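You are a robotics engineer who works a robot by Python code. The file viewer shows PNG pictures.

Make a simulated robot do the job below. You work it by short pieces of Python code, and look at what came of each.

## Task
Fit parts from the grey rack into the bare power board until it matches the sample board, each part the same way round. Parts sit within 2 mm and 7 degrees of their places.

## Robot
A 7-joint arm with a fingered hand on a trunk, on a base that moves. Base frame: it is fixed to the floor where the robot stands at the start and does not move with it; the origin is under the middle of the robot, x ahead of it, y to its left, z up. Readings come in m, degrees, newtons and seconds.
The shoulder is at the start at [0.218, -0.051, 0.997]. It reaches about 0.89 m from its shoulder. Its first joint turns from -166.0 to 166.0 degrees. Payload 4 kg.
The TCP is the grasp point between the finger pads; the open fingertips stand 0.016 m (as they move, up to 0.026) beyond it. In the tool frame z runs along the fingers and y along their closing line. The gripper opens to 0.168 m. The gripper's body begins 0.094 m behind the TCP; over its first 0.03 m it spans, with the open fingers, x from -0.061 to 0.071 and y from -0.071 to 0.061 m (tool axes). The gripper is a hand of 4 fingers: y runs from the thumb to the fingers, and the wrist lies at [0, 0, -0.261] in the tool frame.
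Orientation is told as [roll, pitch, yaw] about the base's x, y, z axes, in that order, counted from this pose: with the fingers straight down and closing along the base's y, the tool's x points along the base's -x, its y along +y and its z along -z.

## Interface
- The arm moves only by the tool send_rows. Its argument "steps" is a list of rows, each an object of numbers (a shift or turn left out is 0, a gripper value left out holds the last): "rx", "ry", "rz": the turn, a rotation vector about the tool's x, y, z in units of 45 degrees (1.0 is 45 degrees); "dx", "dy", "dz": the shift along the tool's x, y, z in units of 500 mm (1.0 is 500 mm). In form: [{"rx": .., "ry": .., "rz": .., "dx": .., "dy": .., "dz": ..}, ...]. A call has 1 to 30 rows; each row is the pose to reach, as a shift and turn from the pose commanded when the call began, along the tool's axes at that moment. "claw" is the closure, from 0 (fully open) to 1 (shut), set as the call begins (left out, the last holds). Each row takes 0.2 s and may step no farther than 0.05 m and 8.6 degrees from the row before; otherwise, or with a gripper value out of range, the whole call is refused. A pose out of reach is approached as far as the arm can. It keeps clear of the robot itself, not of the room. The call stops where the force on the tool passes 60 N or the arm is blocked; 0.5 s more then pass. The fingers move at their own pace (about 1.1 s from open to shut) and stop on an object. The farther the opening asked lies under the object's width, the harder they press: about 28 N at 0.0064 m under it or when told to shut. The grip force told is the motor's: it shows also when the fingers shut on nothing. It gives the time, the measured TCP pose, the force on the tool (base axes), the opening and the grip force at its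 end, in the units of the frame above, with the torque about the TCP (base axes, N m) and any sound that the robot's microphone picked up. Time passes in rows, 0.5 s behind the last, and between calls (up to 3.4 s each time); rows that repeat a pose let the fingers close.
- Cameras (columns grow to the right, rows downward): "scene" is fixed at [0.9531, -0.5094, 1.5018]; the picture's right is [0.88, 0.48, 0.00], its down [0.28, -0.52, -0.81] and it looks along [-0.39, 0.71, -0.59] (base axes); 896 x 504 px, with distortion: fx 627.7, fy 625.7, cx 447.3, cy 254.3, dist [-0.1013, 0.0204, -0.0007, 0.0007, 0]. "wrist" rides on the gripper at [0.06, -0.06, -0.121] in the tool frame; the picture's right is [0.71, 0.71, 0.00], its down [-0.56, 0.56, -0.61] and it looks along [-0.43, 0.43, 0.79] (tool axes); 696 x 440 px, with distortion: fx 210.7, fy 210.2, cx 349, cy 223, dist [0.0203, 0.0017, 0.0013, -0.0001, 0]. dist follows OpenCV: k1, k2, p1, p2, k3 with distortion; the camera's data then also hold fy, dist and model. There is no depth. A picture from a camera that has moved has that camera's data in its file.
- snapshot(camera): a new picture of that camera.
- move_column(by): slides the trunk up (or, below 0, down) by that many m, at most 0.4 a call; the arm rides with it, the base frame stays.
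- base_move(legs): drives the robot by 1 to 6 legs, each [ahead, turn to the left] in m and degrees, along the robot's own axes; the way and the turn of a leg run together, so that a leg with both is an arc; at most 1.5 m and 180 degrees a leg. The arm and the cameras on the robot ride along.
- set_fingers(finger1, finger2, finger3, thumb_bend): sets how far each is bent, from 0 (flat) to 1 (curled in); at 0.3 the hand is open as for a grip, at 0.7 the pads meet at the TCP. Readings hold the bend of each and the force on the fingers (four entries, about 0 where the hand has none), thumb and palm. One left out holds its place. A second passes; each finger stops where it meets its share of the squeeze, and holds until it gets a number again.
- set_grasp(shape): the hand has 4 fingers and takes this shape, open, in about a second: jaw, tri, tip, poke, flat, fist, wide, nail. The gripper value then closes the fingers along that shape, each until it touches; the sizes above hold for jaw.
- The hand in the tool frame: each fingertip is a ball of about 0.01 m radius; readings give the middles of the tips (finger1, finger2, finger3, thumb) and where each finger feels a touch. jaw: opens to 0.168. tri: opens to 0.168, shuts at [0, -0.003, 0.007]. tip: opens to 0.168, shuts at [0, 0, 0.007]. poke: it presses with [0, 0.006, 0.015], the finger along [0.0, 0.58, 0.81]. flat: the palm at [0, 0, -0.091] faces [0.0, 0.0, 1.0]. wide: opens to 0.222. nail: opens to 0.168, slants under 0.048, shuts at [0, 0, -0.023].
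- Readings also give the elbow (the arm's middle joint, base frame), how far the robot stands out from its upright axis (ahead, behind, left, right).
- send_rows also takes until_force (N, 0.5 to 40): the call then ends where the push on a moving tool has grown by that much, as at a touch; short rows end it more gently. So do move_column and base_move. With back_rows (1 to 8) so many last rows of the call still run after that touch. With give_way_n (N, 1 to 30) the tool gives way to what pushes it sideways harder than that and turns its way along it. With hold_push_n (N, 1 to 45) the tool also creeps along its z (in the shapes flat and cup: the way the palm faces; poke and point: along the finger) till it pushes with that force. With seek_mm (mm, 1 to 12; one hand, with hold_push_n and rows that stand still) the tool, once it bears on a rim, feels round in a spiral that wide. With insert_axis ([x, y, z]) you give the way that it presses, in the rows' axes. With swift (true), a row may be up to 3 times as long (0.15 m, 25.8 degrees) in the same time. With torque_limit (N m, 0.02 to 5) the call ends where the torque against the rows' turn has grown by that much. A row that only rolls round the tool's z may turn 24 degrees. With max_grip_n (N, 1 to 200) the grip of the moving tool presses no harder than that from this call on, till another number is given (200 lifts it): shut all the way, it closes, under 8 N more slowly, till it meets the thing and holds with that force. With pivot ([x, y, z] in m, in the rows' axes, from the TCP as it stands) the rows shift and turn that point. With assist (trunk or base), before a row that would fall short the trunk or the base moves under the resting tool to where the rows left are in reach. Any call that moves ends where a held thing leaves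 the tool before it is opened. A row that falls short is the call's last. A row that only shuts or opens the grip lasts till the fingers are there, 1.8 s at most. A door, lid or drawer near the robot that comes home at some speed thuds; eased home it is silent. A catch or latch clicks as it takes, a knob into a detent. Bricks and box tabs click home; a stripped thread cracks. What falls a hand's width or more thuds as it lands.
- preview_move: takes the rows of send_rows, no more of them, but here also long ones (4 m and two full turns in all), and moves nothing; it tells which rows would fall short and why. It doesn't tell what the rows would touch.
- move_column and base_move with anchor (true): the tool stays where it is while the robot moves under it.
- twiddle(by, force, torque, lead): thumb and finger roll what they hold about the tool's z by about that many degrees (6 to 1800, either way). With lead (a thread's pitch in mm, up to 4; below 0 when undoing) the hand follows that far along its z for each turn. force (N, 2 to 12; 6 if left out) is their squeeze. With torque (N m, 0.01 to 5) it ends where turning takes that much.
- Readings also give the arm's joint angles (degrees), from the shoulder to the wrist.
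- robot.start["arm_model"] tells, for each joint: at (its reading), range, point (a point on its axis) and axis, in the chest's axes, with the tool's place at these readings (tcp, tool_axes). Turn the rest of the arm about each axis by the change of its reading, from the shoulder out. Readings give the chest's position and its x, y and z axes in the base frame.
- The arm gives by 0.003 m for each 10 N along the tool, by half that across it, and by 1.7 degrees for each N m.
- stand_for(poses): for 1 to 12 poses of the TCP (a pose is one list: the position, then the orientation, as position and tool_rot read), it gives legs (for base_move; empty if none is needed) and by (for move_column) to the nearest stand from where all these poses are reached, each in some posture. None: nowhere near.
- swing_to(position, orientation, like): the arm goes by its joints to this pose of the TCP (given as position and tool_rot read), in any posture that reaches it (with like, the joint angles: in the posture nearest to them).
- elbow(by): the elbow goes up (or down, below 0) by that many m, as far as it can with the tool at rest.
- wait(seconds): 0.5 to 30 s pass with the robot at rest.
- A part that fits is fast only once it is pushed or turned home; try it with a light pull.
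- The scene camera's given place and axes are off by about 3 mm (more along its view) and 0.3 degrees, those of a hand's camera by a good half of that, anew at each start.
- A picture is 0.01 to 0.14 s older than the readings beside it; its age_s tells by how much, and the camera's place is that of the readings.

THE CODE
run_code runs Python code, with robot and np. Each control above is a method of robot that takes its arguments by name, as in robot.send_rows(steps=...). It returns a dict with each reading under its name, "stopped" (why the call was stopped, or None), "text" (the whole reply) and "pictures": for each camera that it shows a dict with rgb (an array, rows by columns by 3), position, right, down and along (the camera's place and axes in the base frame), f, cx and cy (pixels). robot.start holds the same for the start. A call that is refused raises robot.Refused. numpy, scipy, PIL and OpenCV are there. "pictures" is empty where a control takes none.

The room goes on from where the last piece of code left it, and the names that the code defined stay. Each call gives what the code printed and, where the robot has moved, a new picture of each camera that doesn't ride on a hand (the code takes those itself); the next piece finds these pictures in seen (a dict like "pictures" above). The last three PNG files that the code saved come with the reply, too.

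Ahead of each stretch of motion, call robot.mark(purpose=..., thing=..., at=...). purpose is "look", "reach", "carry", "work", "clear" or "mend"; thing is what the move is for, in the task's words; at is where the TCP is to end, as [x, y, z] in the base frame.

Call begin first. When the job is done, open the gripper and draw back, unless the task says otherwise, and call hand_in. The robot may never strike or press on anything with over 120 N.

Request:
begin()

```text
The code runs in /workdir/runs/start0.
time: 0.0
position: [0.4266, -0.1336, 1.1465]
tool_rot: [0.0, 0.0, 0.0]
ft_force: [-0.2, 0.4, -0.6]
ft_torque: [-0.03, -0.01, -0.04]
finger_gap: 0.1679
gripper_force: 0.0
shape: jaw
bend: [0.3, 0.3, 0.3, 0.3]
finger forces: [0.0, 0.1, 0.0, 0.0, 0.1, 0.0]
fingertips: [[0.0926, -0.0003, 0.0069], [0.0002, 0.0927, 0.0057], [-0.0934, 0.0002, 0.0068], [0.0002, -0.0934, 0.0071]]
joint angles: [17.9, 3.5, -19.9, 102.8, 0.0, 97.1, -111.4]
elbow: [0.1673, -0.0326, 1.3348]
trunk travel left (down, up): [-0.561, 0.029]
robot x, y, heading: [0.0011, -0.0022, 0.0]
stands out: [0.532, 0.255, 0.267, 0.267]
chest position: [0.0001, -0.0003, 1.0764]
chest axes: [[1.0, 0.0, 0.0], [0.0, 1.0, 0.0], [0.0, 0.0, 1.0]]
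at 0 s; pictures: scene
```

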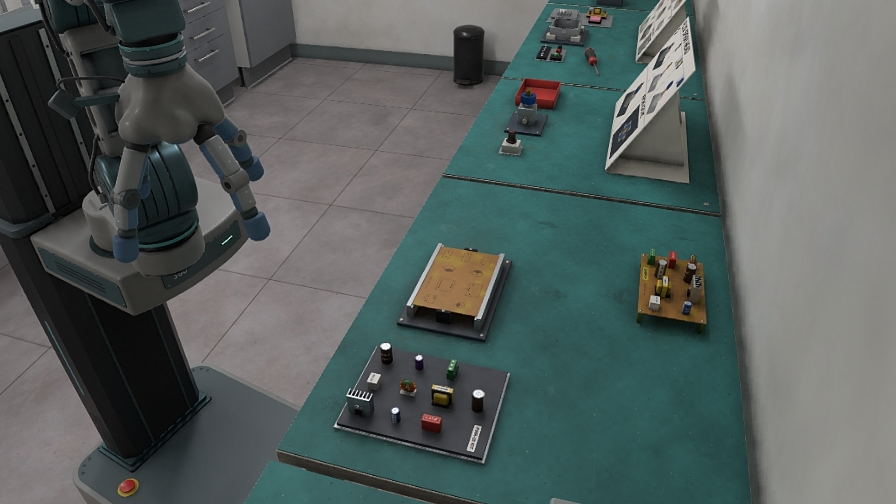

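```python
from PIL import Image
import cv2, json
print({k:(v if k not in('pictures',) else None) for k,v in robot.start.items() if k!='text'})
p=robot.start['pictures']['scene']
print({k:v for k,v in p.items() if k!='rgb'})
im=Image.fromarray(p['rgb'])
im.crop((320,230,540,480)).resize((1100,1250),Image.LANCZOS).save('a.png')
im.crop((610,230,730,350)).resize((960,960),Image.LANCZOS).save('b.png')
w=robot.snapshot(camera='wrist')
print(w.keys())
q=w['pictures']['wrist']
print({k:v for k,v in q.items() if k!='rgb'})
Image.fromarray(q['rgb']).resize((1392,880),Image.LANCZOS).save('c.png')
```

```text
{'stopped': None, 'time': 0.0, 'position': [0.4266, -0.1336, 1.1465], 'tool_rot': [0.0, 0.0, 0.0], 'ft_force': [-0.2, 0.4, -0.6], 'ft_torque': [-0.03, -0.01, -0.04], 'finger_gap': 0.1679, 'gripper_force': 0.0, 'shape': 'jaw', 'bend': [0.3, 0.3, 0.3, 0.3], 'finger forces': [0.0, 0.1, 0.0, 0.0, 0.1, 0.0], 'fingertips': [[0.0926, -0.0003, 0.0069], [0.0002, 0.0927, 0.0057], [-0.0934, 0.0002, 0.0068], [0.0002, -0.0934, 0.0071]], 'joint angles': [17.9, 3.5, -19.9, 102.8, 0.0, 97.1, -111.4], 'elbow': [0.1673, -0.0326, 1.3348], 'trunk travel left (down, up)': [-0.561, 0.029], 'robot x, y, heading': [0.0011, -0.0022, 0.0], 'stands out': [0.532, 0.255, 0.267, 0.267], 'chest position': [0.0001, -0.0003, 1.0764], 'chest axes': [[1.0, 0.0, 0.0], [0.0, 1.0, 0.0], [0.0, 0.0, 1.0]], 'pictures': None, 'arm_model': {'at': [17.9, 3.51, -19.86, 102.78, -0.03, 97.08, -111.38], 'range': [[-164.0, 164.0], [-135.0, 135.0], [-84.0, 118.0], [2.0, 147.0], [-84.0, 84.0], [-115.0, 115.0], [-172.0, 172.0]], 'point': [[0.06, 0.0, -0.1597], [0.218, -0.051, -0.0797], [0.218, -0.051, 0.0001], [0.1665, -0.0309, 0.2589], [0.3578, -0.1059, 0.3207], [0.427, -0.133, 0.3299], [0.427, -0.133, 0.2599]], 'axis': [[0.0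, 0.0, -1.0], [0.0, 0.0, -1.0], [0.365, 0.931, 0.0], [0.365, 0.931, 0.0], [0.1148, -0.045, -0.9924], [0.3646, 0.9312, 0.0], [0.0, 0.0, -1.0]], 'slides': [False, False, False, False, False, False, False], 'tcp': [0.427, -0.133, 0.0691], 'tool_axes': [[-1.0, 0.0, 0.0], [0.0, 1.0, 0.0], [0.0, 0.0, -1.0]]}}
{'position': array([ 0.9531, -0.5094,  1.5018]), 'right': array([0.8769, 0.4807, 0.    ]), 'down': array([ 0.2844, -0.5189, -0.8062]), 'along': array([-0.3875,  0.7069, -0.5917]), 'f': 627.7, 'cx': 447.3, 'cy': 254.3, 'fy': 625.7, 'dist': array([-0.1013,  0.0204, -0.0007,  0.0007,  0.    ]), 'model': 'radial', 'age_s': 0.075}
dict_keys(['stopped', 'text', 'taken', 'pictures'])
{'position': array([ 0.3663, -0.1938,  1.2676]), 'right': array([-0.7067,  0.7075,  0.0009]), 'down': array([0.5577, 0.5563, 0.616 ]), 'along': array([ 0.4354,  0.4358, -0.7877]), 'f': 210.7, 'cx': 349.0, 'cy': 223.0, 'fy': 210.2, 'dist': array([ 0.0203,  0.0017,  0.0013, -0.0001,  0.    ]), 'model': 'radial', 'age_s': 0.028}
at 0 s; pictures: a.png, b.png, c.png
```

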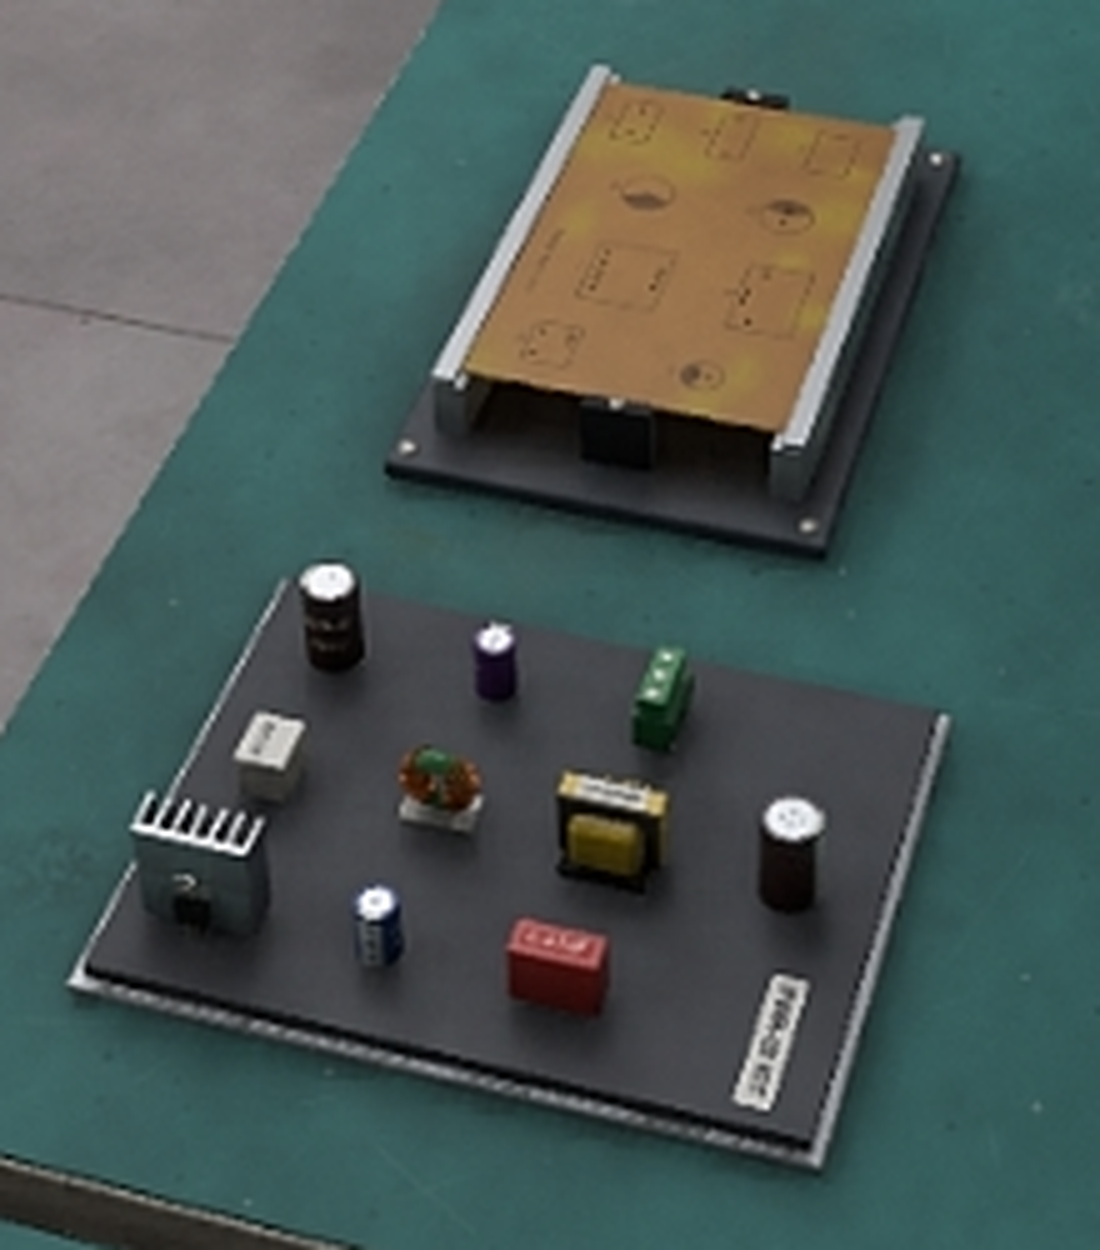

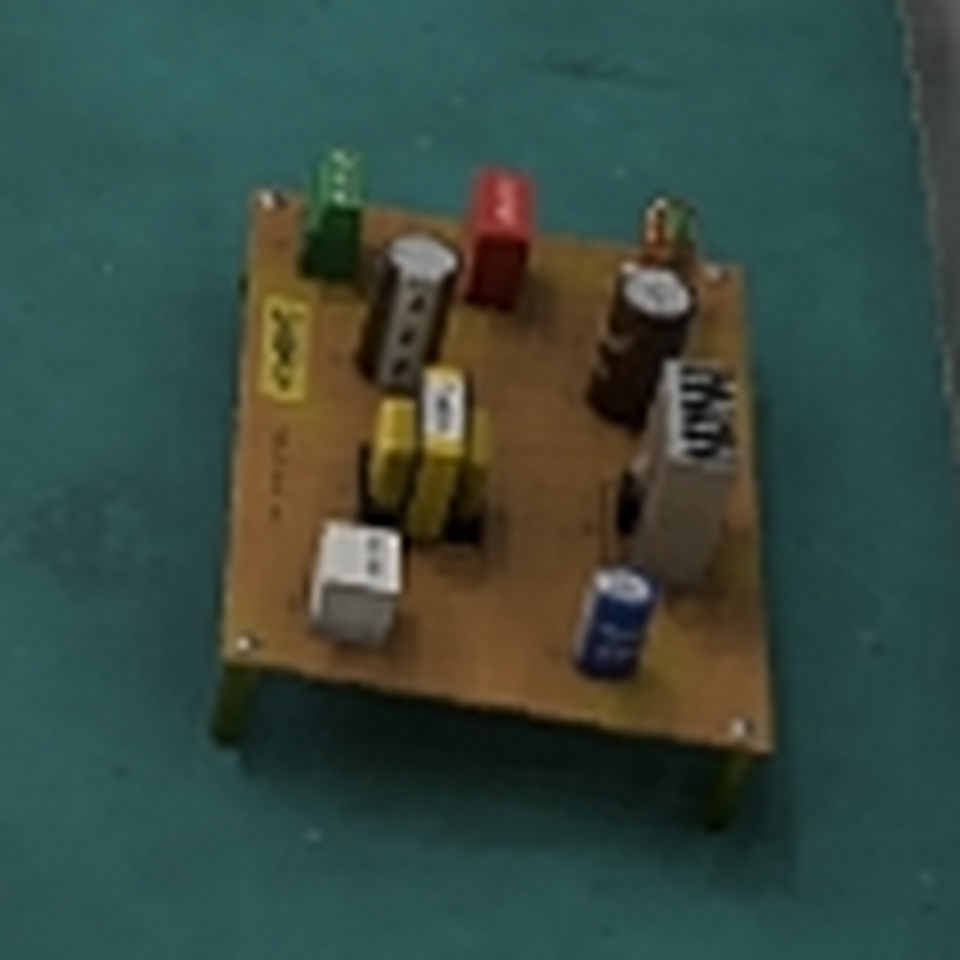

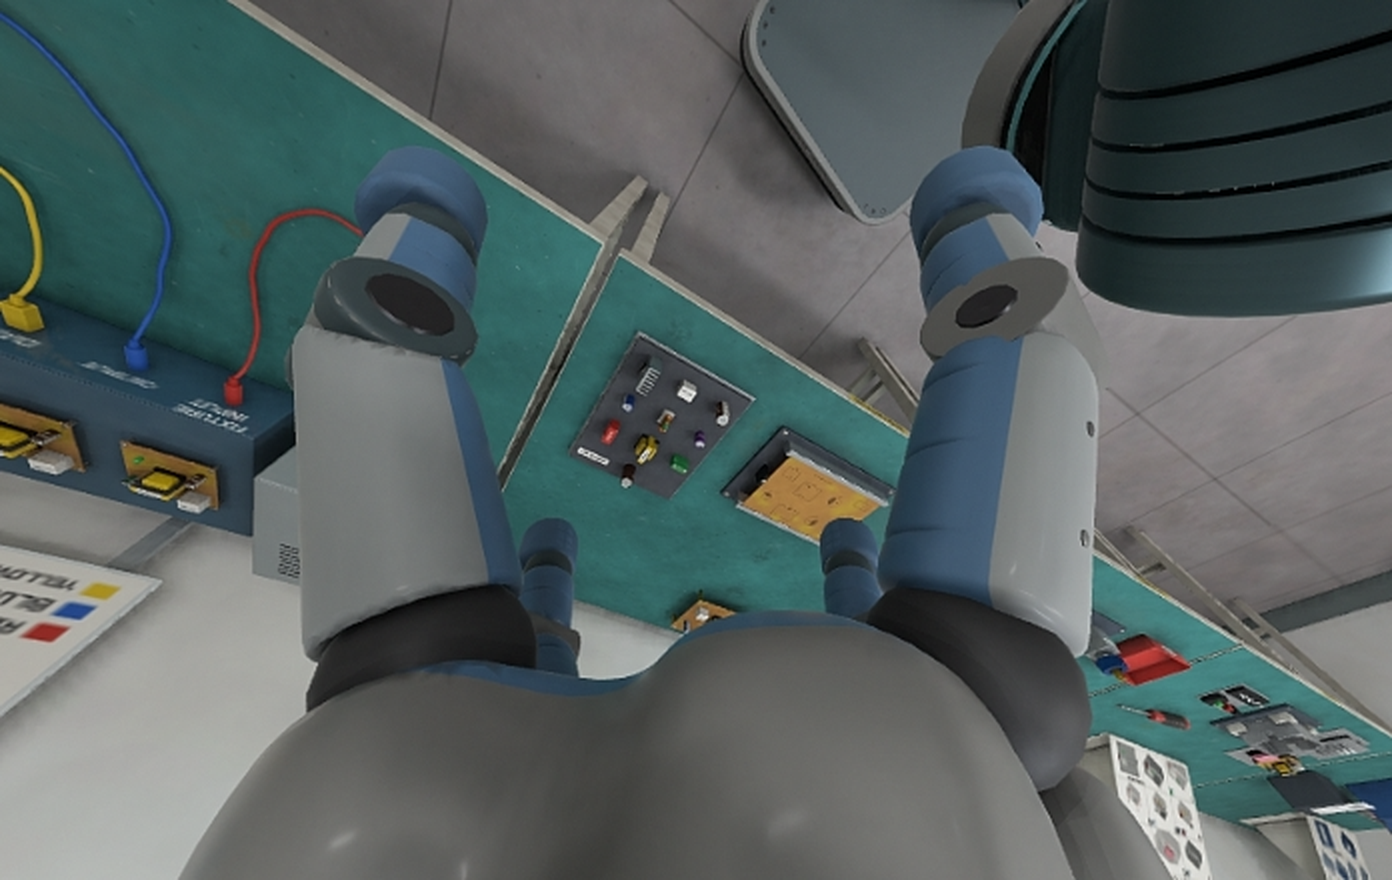

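```python
from scipy.spatial.transform import Rotation as Rot
from scipy.optimize import least_squares
def K(c): return np.array([[c['f'],0,c['cx']],[0,c['fy'],c['cy']],[0,0,1.]])
def Rc(c):
    M=np.array([c['right'],c['down'],c['along']],float)
    U,_,V=np.linalg.svd(M); return U@V
def proj(c,P):
    P=np.atleast_2d(np.array(P,float))
    X=(P-c['position'])@Rc(c).T
    x=X[:,0]/X[:,2];y=X[:,1]/X[:,2]
    k1,k2,p1,p2,k3=c['dist']; r2=x*x+y*y
    d=1+k1*r2+k2*r2**2+k3*r2**3
    xd=x*d+2*p1*x*y+p2*(r2+2*x*x); yd=y*d+p1*(r2+2*y*y)+2*p2*x*y
    return np.stack([xd*c['f']+c['cx'],yd*c['fy']+c['cy']],1)
def ray(c,uv):
    uv=np.array(uv,float).reshape(-1,1,2)
    n=cv2.undistortPointsIter(uv,K(c),np.array(c['dist'],float),None,None,(3,50,1e-10)).reshape(-1,2)
    d=np.c_[n,np.ones(len(n))]@Rc(c)
    return d/np.linalg.norm(d,axis=1,keepdims=True)
def onz(c,uv,z):
    d=ray(c,uv); t=(z-c['position'][2])/d[:,2]
    return c['position']+d*t[:,None]
def tri(obs):
    A=np.zeros((3,3));b=np.zeros(3)
    for c,uv in obs:
        d=ray(c,uv)[0];M=np.eye(3)-np.outer(d,d);A+=M;b+=M@c['position']
    P=np.linalg.solve(A,b)
    return P,[np.round(proj(c,P)[0]-uv,1) for c,uv in obs]
def snap(cam,n=1):
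    ps=[robot.snapshot(camera=cam)['pictures'][cam] for i in range(n)]
    c=dict(ps[-1]); c['rgb']=np.mean([p['rgb'].astype(float) for p in ps],0)
    c['sd']=np.std([p['rgb'].astype(float) for p in ps],0).mean()
    return c
def crop(c,box,s,name,gain=1.0,gamma=1.0,grid=None):
    x0,y0,x1,y1=box
    a=np.clip(c['rgb'][y0:y1,x0:x1].astype(np.float32)*gain,0,255)
    a=cv2.resize(a,None,fx=s,fy=s,interpolation=cv2.INTER_CUBIC)
    a=(255*(np.clip(a,0,255)/255)**gamma).astype(np.uint8).copy()
    if grid:
        for x in range((x0//grid+1)*grid,x1,grid):
            X=int((x-x0+.5)*s); cv2.line(a,(X,0),(X,10),(255,255,0),1); cv2.putText(a,str(x),(X-12,22),0,0.4,(255,255,0),1)
        for y in range((y0//grid+1)*grid,y1,grid):
            Y=int((y-y0+.5)*s); cv2.line(a,(0,Y),(10,Y),(255,255,0),1); cv2.putText(a,str(y),(12,Y+4),0,0.4,(255,255,0),1)
    if name: Image.fromarray(a).save(name)
    return a
S0=snap('scene',8); W0=snap('wrist',8); print(S0['sd'],W0['sd'])
crop(W0,(275,155,455,280),7,'c.png',grid=10)
crop(S0,(385,235,525,350),9,'a.png',grid=10)
crop(S0,(325,335,520,470),7,'b.png',grid=10,gamma=0.7)
```

```text
0.690190523051927 2.8353147243858743
at 0 s; pictures: c.png, a.png, b.png
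```

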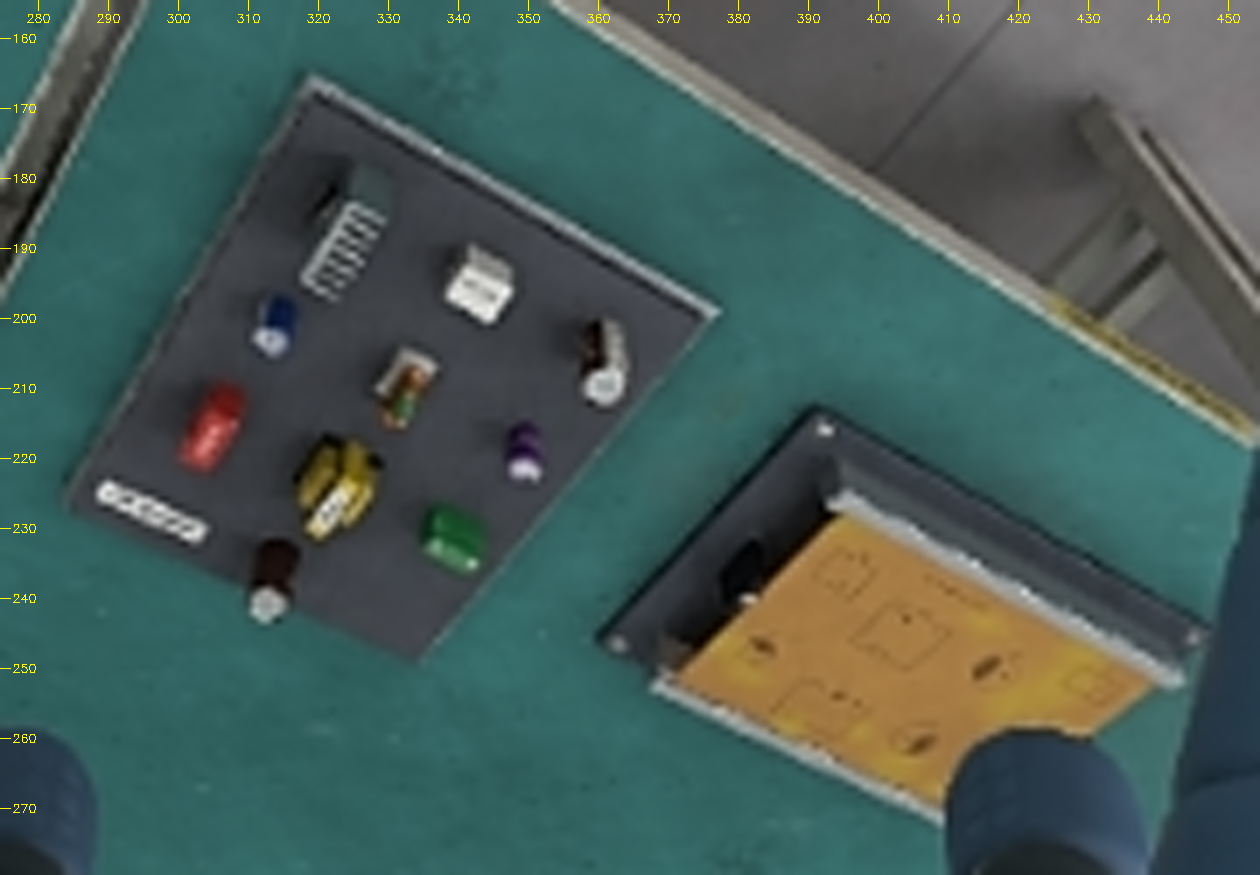

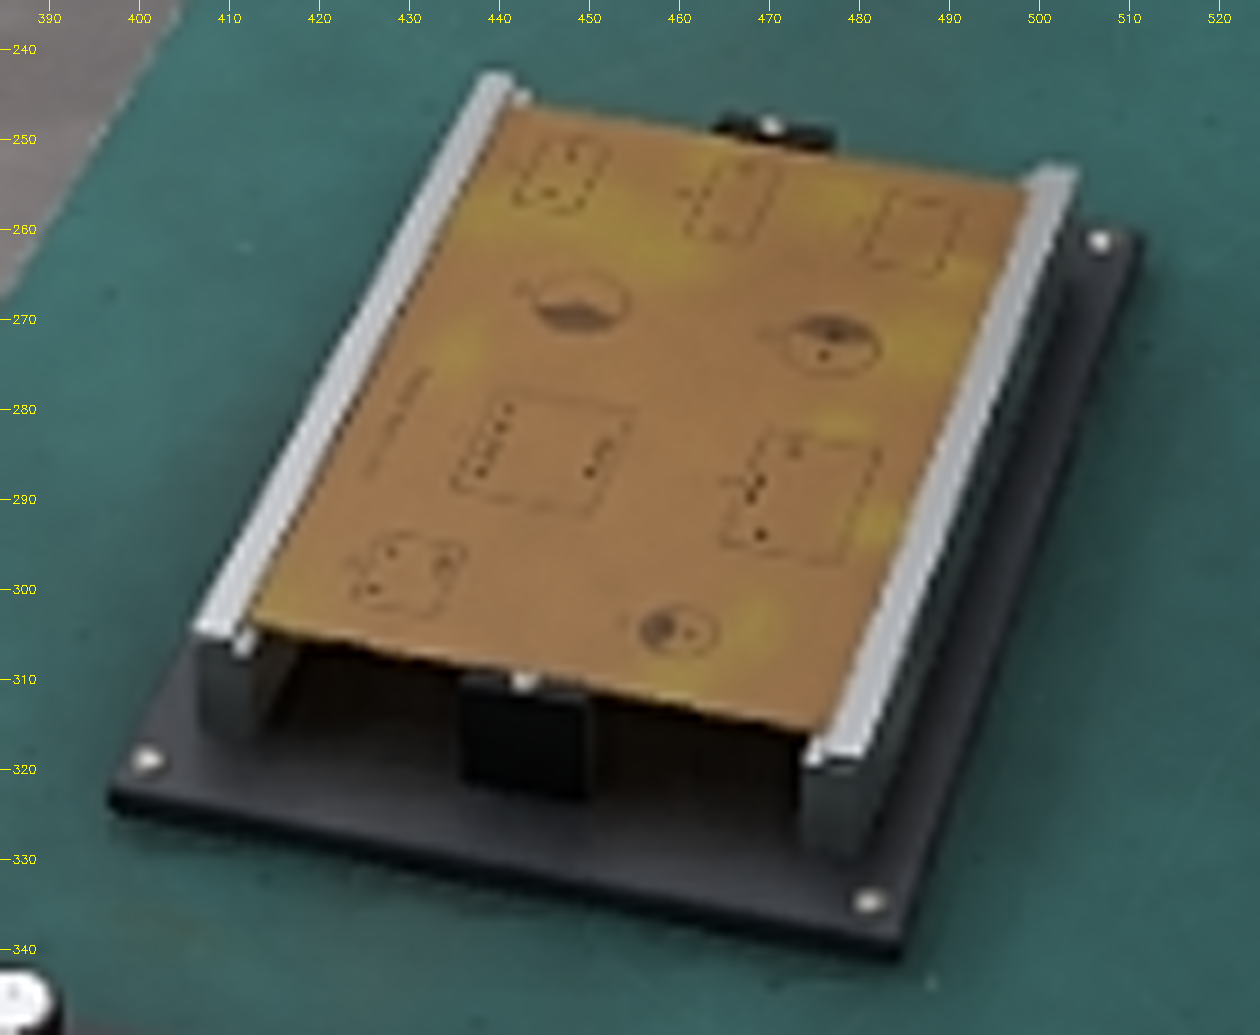

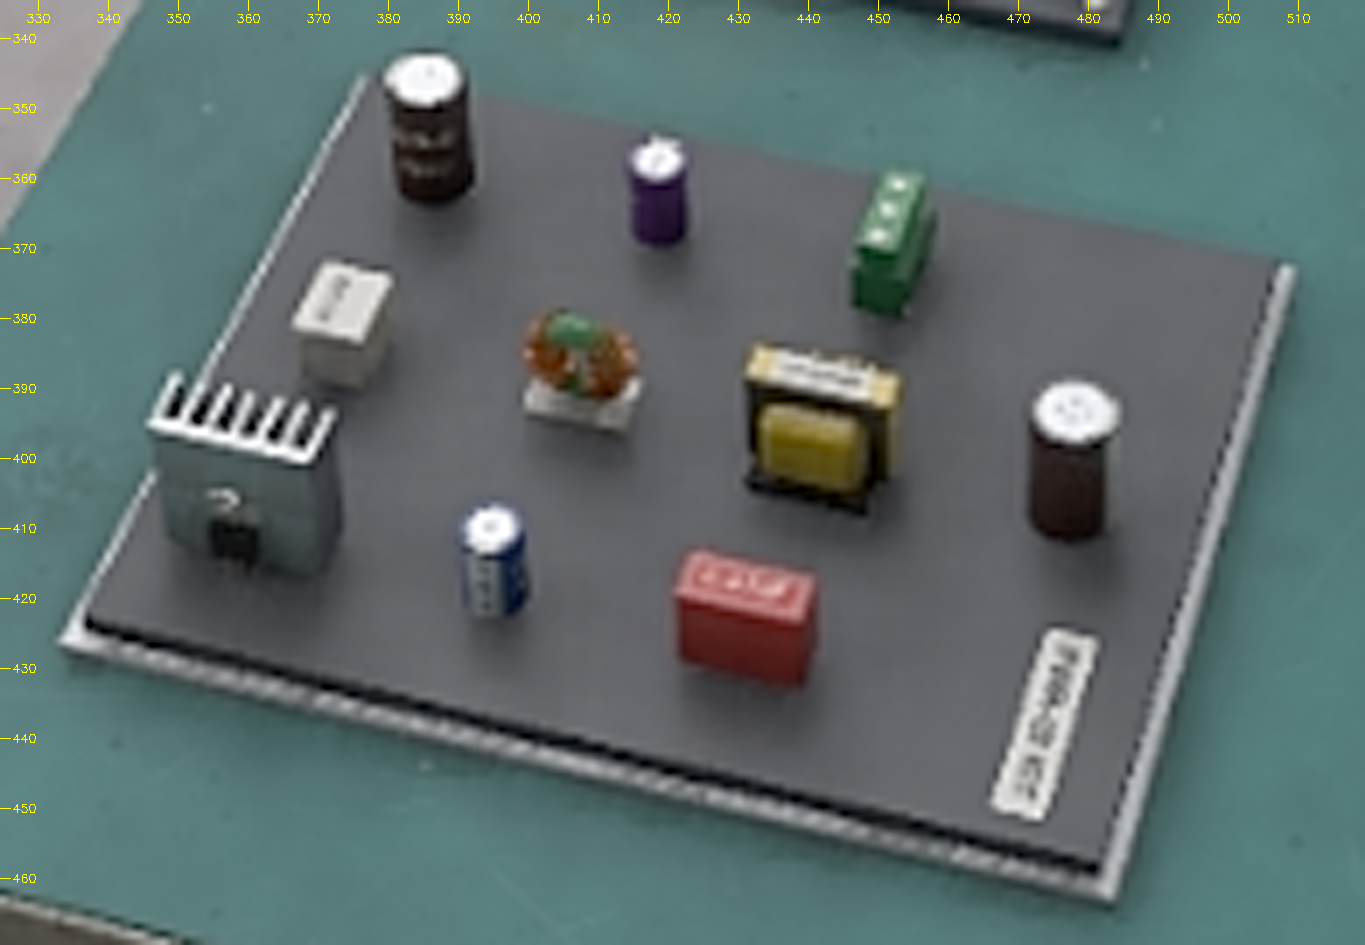

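```python
def cs(box,s,X,Y): return np.array([box[0]+X/s-.5,box[1]+Y/s-.5])
bw=(275,155);ba=(385,235);bb=(325,335)
pairs={'scr1':(cs(ba,9,147,760),cs(bw,7,825,429)),
'scr2':(cs(ba,9,868,902),cs(bw,7,618,643)),
'stop':(cs(ba,9,524,681),cs(bw,7,749,598)),
'pcbc1':(cs(ba,9,250,622),cs(bw,7,843,513)),
'pcbc2':(cs(ba,9,818,730),cs(bw,7,676,682)),
'cap3':(cs(ba,9,678,630),cs(bw,7,763,650)),
'capA':(cs(bb,7,424,79),cs(bw,7,604,386)),
'purple':(cs(bb,7,658,158),cs(bw,7,524,467)),
'capB':(cs(bb,7,1076,411),cs(bw,7,267,604)),
'blue':(cs(bb,7,491,528),cs(bw,7,271,340)),
'red':(cs(bb,7,746,582),cs(bw,7,207,441)),
'white':(cs(bb,7,343,301),cs(bw,7,479,293)),
'trafo':(cs(bb,7,823,375),cs(bw,7,332,508)),
'sink':(cs(bb,7,243,418),cs(bw,7,343,249)),
'green':(cs(bb,7,890,209),cs(bw,7,455,552)),
'choke':(cs(bb,7,575,325),cs(bw,7,402,410)),
'label':(cs(bb,7,1045,725),cs(bw,7,151,511)),
'rc1':(cs(bb,7,62,640),cs(bw,7,312,76)),
'rc2':(cs(bb,7,362,76),cs(bw,7,720,311)),
}
for k,(a,b) in pairs.items():
    P,e=tri([(S0,a),(W0,b)]); print(k,P.round(4),e)
crop(S0,(625,240,720,340),11,'a.png',grid=10,gamma=0.7)
crop(S0,(590,0,720,200),6,'b.png',grid=10)
```

```text
scr1 [0.5195 0.1239 0.81  ] [array([ 0.1, -0.2]), array([-0.1, -0.1])]
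scr2 [0.6519 0.1506 0.8122] [array([-0. ,  0.1]), array([0., 0.])]
stop [0.5833 0.1505 0.8359] [array([ 0.1, -0.3]), array([-0.1, -0.2])]
pcbc1 [0.5309 0.143  0.8339] [array([ 0.2, -0.4]), array([-0.1, -0.3])]
pcbc2 [0.6348 0.1649 0.8357] [array([ 0.3, -0.6]), array([-0.2, -0.4])]
cap3 [0.5992 0.1791 0.8329] [array([ 0.2, -0.3]), array([-0.1, -0.2])]
capA [0.5513 0.0319 0.843 ] [array([ 0.1, -0.2]), array([-0. , -0.1])]
purple [0.6016 0.0432 0.8333] [array([-0.1,  0.1]), array([0. , 0.1])]
capB [0.714  0.014  0.8444] [array([-0.1,  0.2]), array([0. , 0.1])]
blue [ 0.6243 -0.0584  0.8334] [array([-0.2,  0.3]), array([0.1, 0.2])]
red [ 0.6745 -0.0473  0.8346] [array([-0.4,  0.5]), array([0.1, 0.3])]
white [ 0.5624 -0.018   0.8268] [array([-0.1,  0.1]), array([0. , 0.1])]
trafo [0.6636 0.0033 0.8382] [array([-0.1,  0.1]), array([0. , 0.1])]
sink [ 0.5735 -0.0675  0.8458] [array([-0.4,  0.4]), array([0.1, 0.3])]
green [0.6509 0.0546 0.8321] [array([-0.1,  0.2]), array([0.1, 0.1])]
choke [ 0.6125 -0.0077  0.8364] [array([-0.1,  0.1]), array([0. , 0.1])]
label [ 0.7327 -0.0349  0.8134] [array([-0.3,  0.3]), array([0.1, 0.2])]
rc1 [ 0.5517 -0.1047  0.8051] [array([-0.4,  0.3]), array([0.1, 0.3])]
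rc2 [0.5152 0.0577 0.8047] [array([ 0.2, -0.3]), array([-0.1, -0.2])]
at 0 s; pictures: a.png, b.png
```

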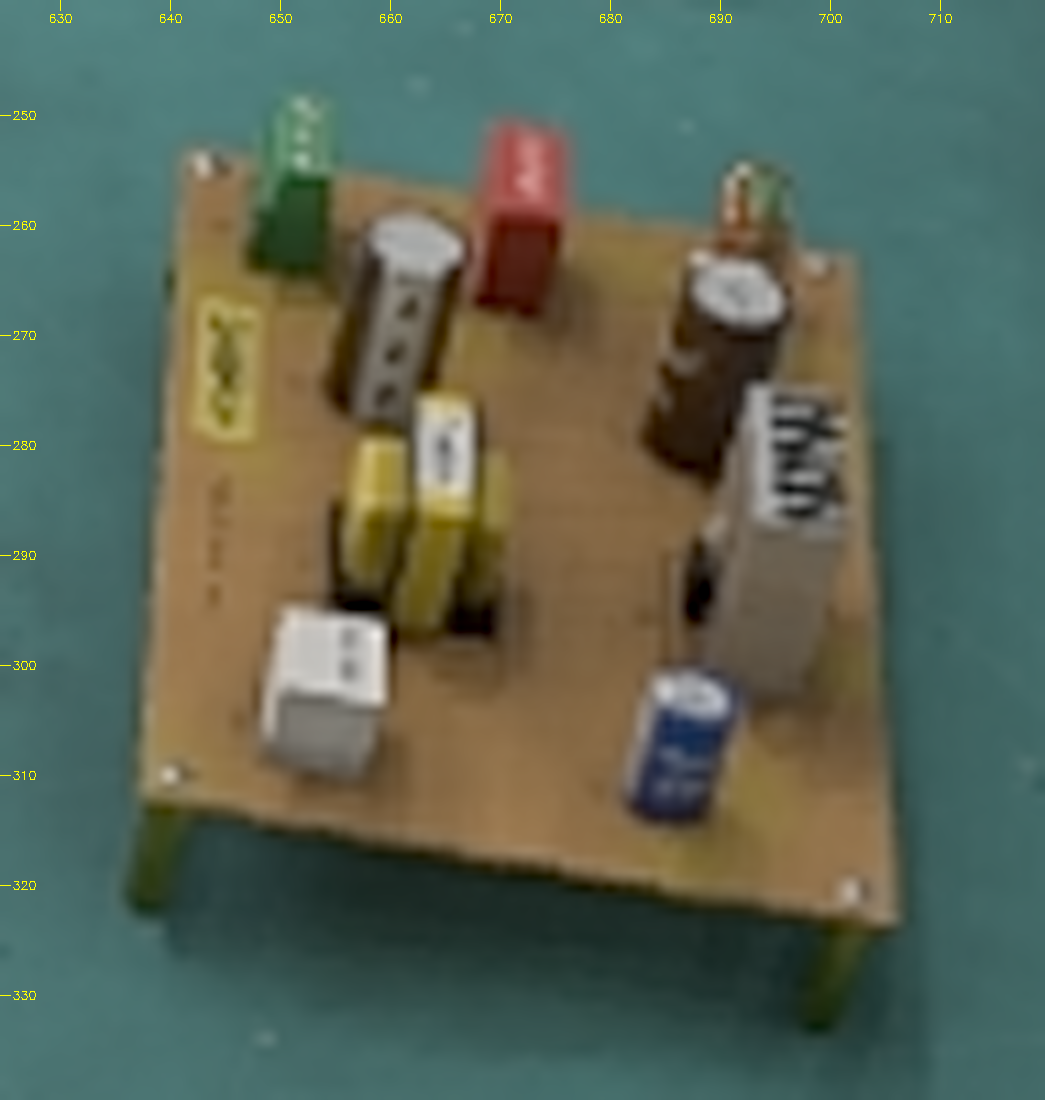

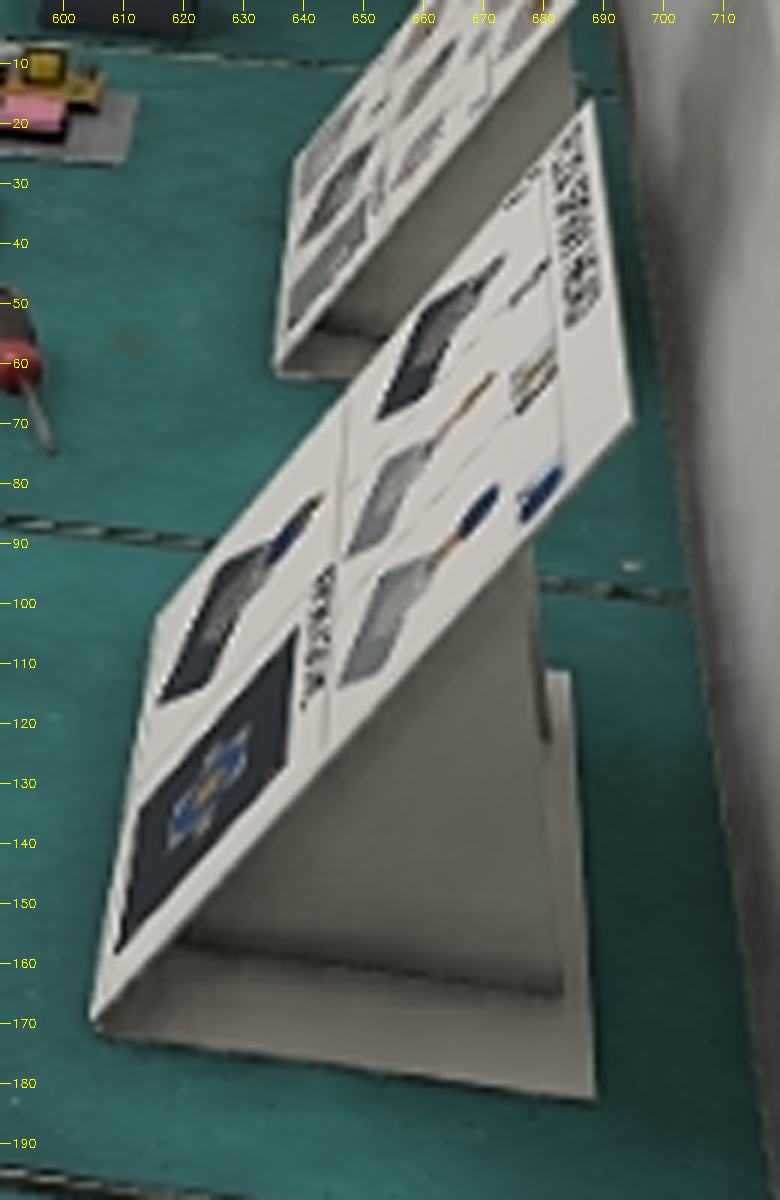

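```python
def ortho(c,org,ang,z,ext,res=0.0002,name=None,gamma=1.0,gain=1.0,grid=0.01,interp=cv2.INTER_CUBIC):
    # image right = u (angle ang from base x), image up = v
    a=np.radians(ang);u=np.array([np.cos(a),np.sin(a),0]);v=np.array([-np.sin(a),np.cos(a),0])
    u0,u1,v0,v1=ext
    U,V=np.meshgrid(np.arange(u0,u1,res),np.arange(v1,v0,-res))
    P=np.array([org[0],org[1],z])+U[...,None]*u+V[...,None]*v
    uv=proj(c,P.reshape(-1,3)).reshape(*U.shape,2).astype(np.float32)
    o=cv2.remap(c['rgb'].astype(np.float32),uv[...,0],uv[...,1],interp)
    o=(255*(np.clip(o*gain,0,255)/255)**gamma).astype(np.uint8).copy()
    if grid:
        for k in range(int(np.ceil(u0/grid)),int(u1/grid)+1):
            X=int(round((k*grid-u0)/res)); cv2.line(o,(X,0),(X,8),(255,255,0),1); cv2.putText(o,'%g'%round(k*grid*1000,1),(X-10,20),0,0.38,(255,255,0),1)
        for k in range(int(np.ceil(v0/grid)),int(v1/grid)+1):
            Y=int(round((v1-k*grid)/res)); cv2.line(o,(0,Y),(8,Y),(255,255,0),1); cv2.putText(o,'%g'%round(k*grid*1000,1),(10,Y+4),0,0.38,(255,255,0),1)
    if name: Image.fromarray(o).save(name)
    return o
print(onz(S0,[cs(ba,9,250,622),cs(ba,9,818,730),cs(ba,9,1030,187),cs(ba,9,510,107)],0.834))
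bs=(625,240)
print(onz(S0,[cs(bs,11,140,795),cs(bs,11,900,922),cs(bs,11,858,257),cs(bs,11,182,150)],0.83))
print(onz(S0,[cs(bs,11,143,905),cs(bs,11,818,1022)],0.803))
ortho(S0,(0.566,0.232),11.7,0.834,(-0.08,0.08,-0.1,0.1),name='a.png')
ortho(S0,(0.92,0.31),11.7,0.83,(-0.1,0.1,-0.11,0.11),name='b.png',gamma=0.7)
print(robot.stand_for(poses=[[0.55,-0.07,0.83,0,0,0],[0.72,0.01,0.83,0,0,0],[0.6,0.3,0.85,0,0,0],[0.5,0.28,0.85,0,0,0]]))
```

```text
[[0.53115292 0.14189599 0.834     ]
 [0.63421106 0.16510049 0.834     ]
 [0.59848244 0.33036771 0.834     ]
 [0.49411695 0.30454955 0.834     ]]
[[0.85915416 0.3025384  0.83      ]
 [0.96573694 0.32790357 0.83      ]
 [0.9294171  0.49125269 0.83      ]
 [0.82231304 0.46664212 0.83      ]]
[[0.86248438 0.31059427 0.803     ]
 [0.95934658 0.33302132 0.803     ]]
{'stopped': None, 'text': 'legs: [[0.075, 0.0]]\nby: 0.0', 'legs': [[0.075, 0.0]], 'by': 0.0, 'pictures': {}}
at 0 s; pictures: scene, a.png, b.png
```

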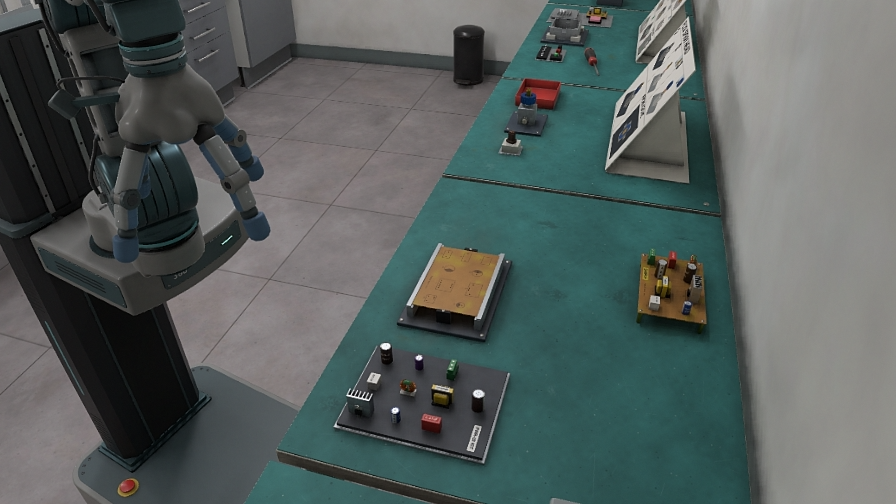

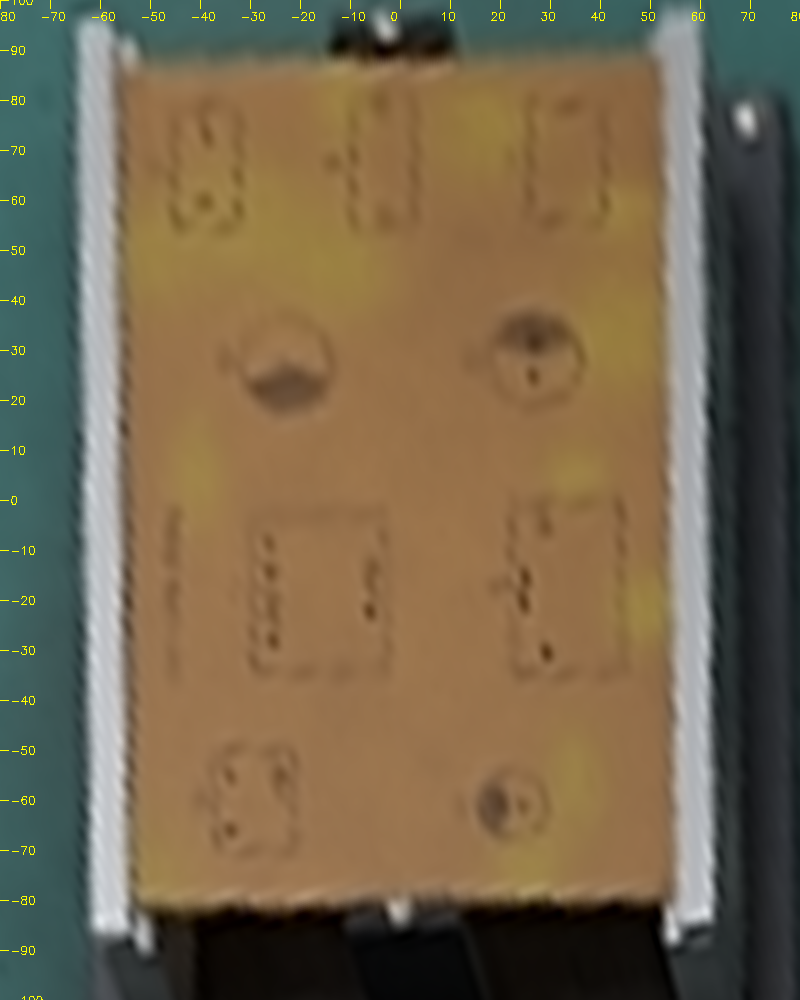

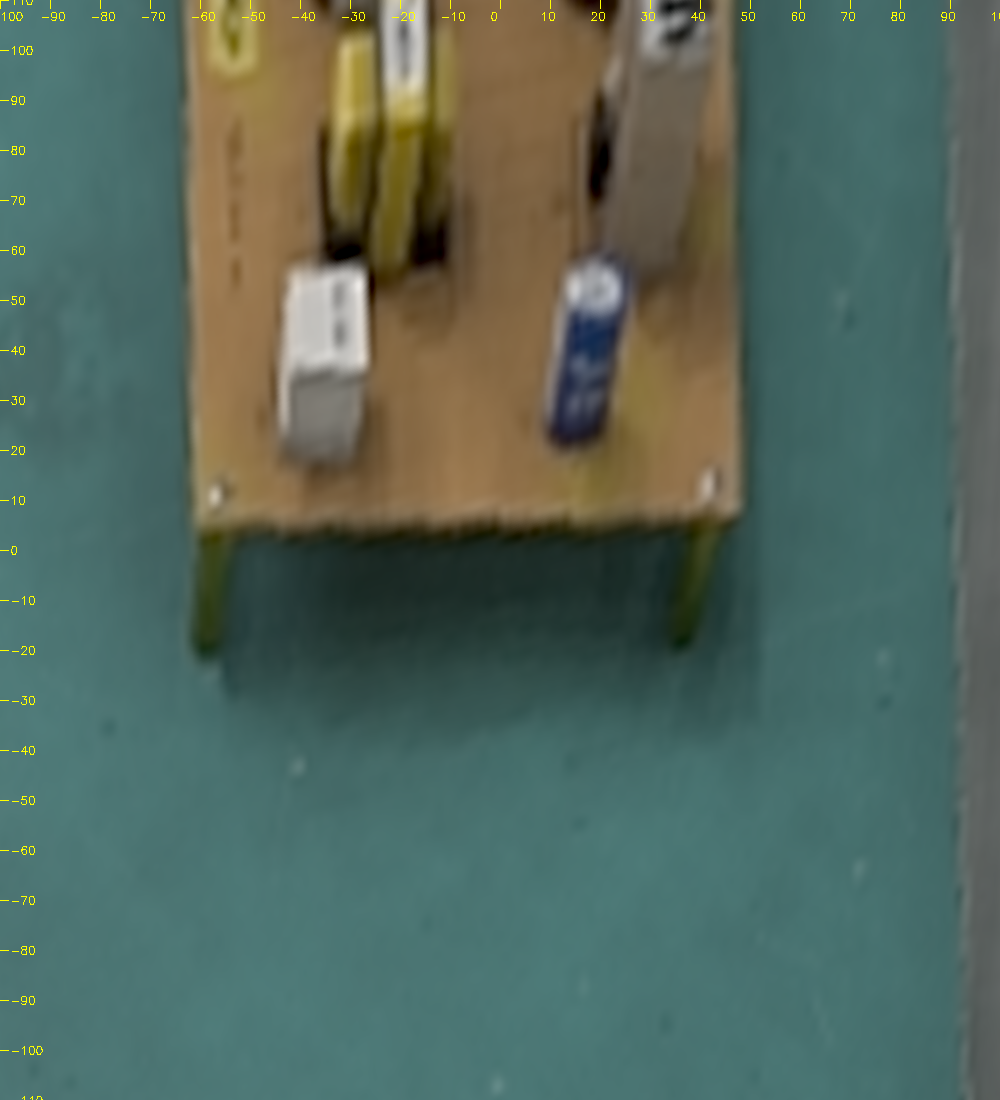

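```python
print('edge',onz(S0,[(278,451),(360,315),(444,175)],0.803))
print('back',onz(S0,[(721,215),(745,450)],0.803))
am=robot.start['arm_model']
R0=np.array([[-1,0,0],[0,1,0],[0,0,-1.]])
def Rtool(rpy): return Rot.from_euler('xyz',rpy,degrees=True).as_matrix()@R0
def rpy_of(R): return Rot.from_matrix(R@R0.T).as_euler('xyz',degrees=True)
def fk(q,chest=(0,0,1.0764),head=0):
    T=np.eye(4)
    pts=[]
    for i in range(7):
        a=np.array(am['axis'][i]);a=a/np.linalg.norm(a);p=np.array(am['point'][i])
        pts.append(T[:3,:3]@p+T[:3,3])
        R=Rot.from_rotvec(a*np.radians(q[i]-am['at'][i])).as_matrix()
        M=np.eye(4);M[:3,:3]=R;M[:3,3]=p-R@p;T=T@M
    H=Rot.from_euler('z',head,degrees=True).as_matrix()
    return H@(T[:3,:3]@np.array(am['tcp'])+T[:3,3])+chest, H@T[:3,:3]@np.array(am['tool_axes']).T, np.array(pts)@H.T+chest
def ik(P,R,q0=None,chest=(0,0,1.0764),head=0):
    q0=np.array(am['at'] if q0 is None else q0,float);rg=np.array(am['range'])
    def f(q):
        p,r,_=fk(q,chest,head)
        return np.r_[(p-P)*1000,Rot.from_matrix(r@R.T).as_rotvec()*300,(q-q0)*0.003]
    s=least_squares(f,np.clip(q0,rg[:,0]+.1,rg[:,1]-.1),bounds=(rg[:,0],rg[:,1]))
    return s.x.round(1),np.linalg.norm(s.fun[:6]).round(2)
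for P in [(0.55,-0.07,0.83),(0.72,0.01,0.83),(0.6,0.3,0.85),(0.53,0.17,0.85),(0.8,0.33,0.92)]:
  for ch in [(0,0,1.0764),(0.1,0,1.0764),(0.1,0.1,1.0764)]:
    print(P,ch,ik(np.array(P),Rtool([0,0,12.6]),chest=np.array(ch)))
crop(S0,(0,0,330,330),3,'a.png',grid=20,gamma=0.8)
```

```text
edge [[ 0.51124393 -0.17347     0.803     ]
 [ 0.45030893  0.10508908  0.803     ]
 [ 0.34162954  0.59040074  0.803     ]]
back [[0.93228564 0.72414341 0.803     ]
 [1.06295067 0.12552697 0.803     ]]
(0.55, -0.07, 0.83) (0, 0, 1.0764) (array([   9.5,   -2. ,   22.8,  122.1,   -0. ,   35.1, -110.1]), np.float64(0.0))
(0.55, -0.07, 0.83) (0.1, 0, 1.0764) (array([  10.9,   -1.3,    7.7,  145.9,   -0. ,   26.4, -112.2]), np.float64(0.0))
(0.55, -0.07, 0.83) (0.1, 0.1, 1.0764) (array([  23. ,    1. ,   12.3,  139.1,   -0. ,   28.6, -126.5]), np.float64(0.0))
(0.72, 0.01, 0.83) (0, 0, 1.0764) (array([   1.5,   -3.1,   52.6,   68.4,    0. ,   59.1, -100.9]), np.float64(0.0))
(0.72, 0.01, 0.83) (0.1, 0, 1.0764) (array([   2. ,   -4.2,   33.1,  104.1,   -0. ,   42.8, -100.3]), np.float64(0.0))
(0.72, 0.01, 0.83) (0.1, 0.1, 1.0764) (array([  10.3,   -1.7,   34.3,  102. ,   -0. ,   43.7, -111.2]), np.float64(0.0))
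(0.6, 0.3, 0.85) (0, 0, 1.0764) (array([-21.6, -10.2,  41.4,  84.4,  -0. ,  54.2, -70.8]), np.float64(0.0))
(0.6, 0.3, 0.85) (0.1, 0, 1.0764) (array([-25.6, -12.6,  26.2, 110.9,  -0. ,  42.9, -64.4]), np.float64(0.0))
(0.6, 0.3, 0.85) (0.1, 0.1, 1.0764) (array([-18.2,  -9.5,  17.9, 124.3,  -0. ,  37.8, -74.9]), np.float64(0.0))
(0.53, 0.17, 0.85) (0, 0, 1.0764) (array([-14.1,  -8.6,  20.5, 120.1,  -0. ,  39.4, -79.8]), np.float64(0.0))
(0.53, 0.17, 0.85) (0.1, 0, 1.0764) (array([-20.8,  -6.5,   5.1, 142.8,  -0. ,  32.1, -75.3]), np.float64(0.0))
(0.53, 0.17, 0.85) (0.1, 0.1, 1.0764) (array([  6.4, -29.8,   1.9, 147. ,  -0. ,  31.1, -79.2]), np.float64(0.0))
(0.8, 0.33, 0.92) (0, 0, 1.0764) (array([-24. ,  -0. ,  72.7,  15. ,   0. ,  82.9, -78.6]), np.float64(75.09))
(0.8, 0.33, 0.92) (0.1, 0, 1.0764) (array([-27.3,  -0. ,  71.5,  15. ,  -0. ,  92.6, -75.3]), np.float64(7.96))
(0.8, 0.33, 0.92) (0.1, 0.1, 1.0764) (array([-16. ,  -5. ,  51.5,  51.8,   0. ,  76.7, -81.6]), np.float64(0.0))
at 0 s; pictures: a.png
```

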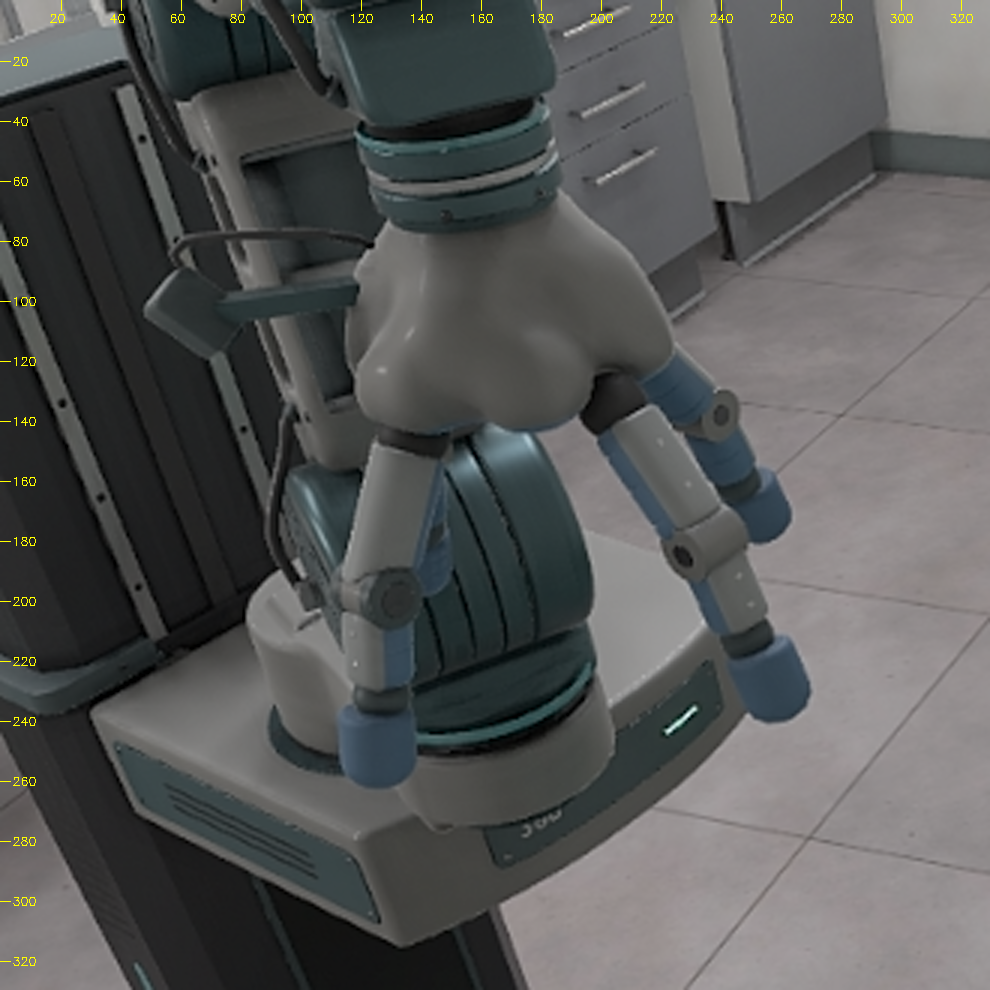

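```python
for P in [[0.573,-0.067,0.83,0,0,12.6],[0.714,0.014,0.83,0,0,12.6],[0.714,0.014,0.92,0,0,-77],[0.585,0.305,0.85,0,0,-77],[0.585,0.305,0.92,0,0,-77],[0.51,0.29,0.85,0,0,-77],[0.55,0.17,0.85,0,0,12.6],[0.6,0.18,0.85,0,0,-167]]:
    r=robot.stand_for(poses=[P]); print(P,r['text'].replace('\n',' '))
CAMT=np.array([0.06,-0.06,-0.121])
# wrist camera axes in the tool frame
Rs=Rtool(robot.start['tool_rot']); print(Rs.T@(W0['position']-np.array(robot.start['position'])), Rc(W0)@Rs)
def tilted(yaw,tilt,az):
    ax=np.array([np.sin(np.radians(az)),-np.cos(np.radians(az)),0])
    return Rot.from_rotvec(ax*np.radians(tilt)).as_matrix()@Rtool([0,0,yaw])
for tilt in (0,20,30,40):
    for yaw in (-12,-100,-192):
        R=tilted(yaw,tilt,33); P=np.array([0.88,0.385,0.92 if tilt==0 else 0.93])
        r=robot.stand_for(poses=[list(P)+list(rpy_of(R))]); print(tilt,yaw,R[:,2].round(2),(P+R@CAMT).round(3),r['text'].replace('\n',' '))
```

```text
[0.573, -0.067, 0.83, 0, 0, 12.6] legs: [] by: 0.0
[0.714, 0.014, 0.83, 0, 0, 12.6] legs: [] by: 0.0
[0.714, 0.014, 0.92, 0, 0, -77] legs: [[0.075, 0.0]] by: 0.0
[0.585, 0.305, 0.85, 0, 0, -77] legs: [[0.075, 0.0]] by: 0.0
[0.585, 0.305, 0.92, 0, 0, -77] legs: [[0.075, 0.0]] by: 0.0
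[0.51, 0.29, 0.85, 0, 0, -77] legs: [] by: 0.0
[0.55, 0.17, 0.85, 0, 0, 12.6] legs: [] by: 0.0
[0.6, 0.18, 0.85, 0, 0, -167] legs: [] by: 0.0
[ 0.0603 -0.0602 -0.1211] [[ 0.70669229  0.7075205  -0.00086634]
 [-0.55770851  0.55630135 -0.61602762]
 [-0.43537022  0.43582513  0.78772408]]
0 -12 [ 0.  0. -1.] [0.809 0.339 1.041] legs: [[0.0, 53.1], [0.375, 0.0], [0.0, -53.1]] by: 0.0
0 -100 [ 0.  0. -1.] [0.831 0.455 1.041] legs: [[0.0, 53.1], [0.375, 0.0], [0.0, -53.1]] by: 0.0
0 -192 [ 0.  0. -1.] [0.951 0.431 1.041] legs: [[0.0, 53.1], [0.375, 0.0], [0.0, -53.1]] by: 0.0
20 -12 [ 0.29  0.19 -0.94] [0.778 0.319 1.015] legs: [[0.0, 56.3], [0.2704, 0.0], [0.0, -56.3]] by: 0.0
20 -100 [ 0.29  0.19 -0.94] [0.797 0.432 1.043] legs: [[0.0, 56.3], [0.2704, 0.0], [0.0, -56.3]] by: 0.0
20 -192 [ 0.29  0.19 -0.94] [0.912 0.406 1.073] legs: [[0.0, 56.3], [0.2704, 0.0], [0.0, -56.3]] by: 0.0
30 -12 [ 0.42  0.27 -0.87] [0.768 0.312 0.992] legs: [[0.0, 45.0], [0.2121, 0.0], [0.0, -45.0]] by: 0.0
30 -100 [ 0.42  0.27 -0.87] [0.781 0.422 1.033] legs: [[0.0, 45.0], [0.2121, 0.0], [0.0, -45.0]] by: 0.0
30 -192 [ 0.42  0.27 -0.87] [0.891 0.392 1.077] legs: [[0.0, 45.0], [0.2121, 0.0], [0.0, -45.0]] by: 0.0
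40 -12 [ 0.54  0.35 -0.77] [0.76  0.307 0.968] legs: [[0.0, 26.6], [0.1677, 0.0], [0.0, -26.6]] by: 0.0
40 -100 [ 0.54  0.35 -0.77] [0.767 0.413 1.021] legs: [[0.0, 63.4], [0.1677, 0.0], [0.0, -63.4]] by: 0.0
40 -192 [ 0.54  0.35 -0.77] [0.869 0.378 1.077] legs: [[0.0, 26.6], [0.1677, 0.0], [0.0, -26.6]] by: 0.0
at 0 s; pictures: scene
```

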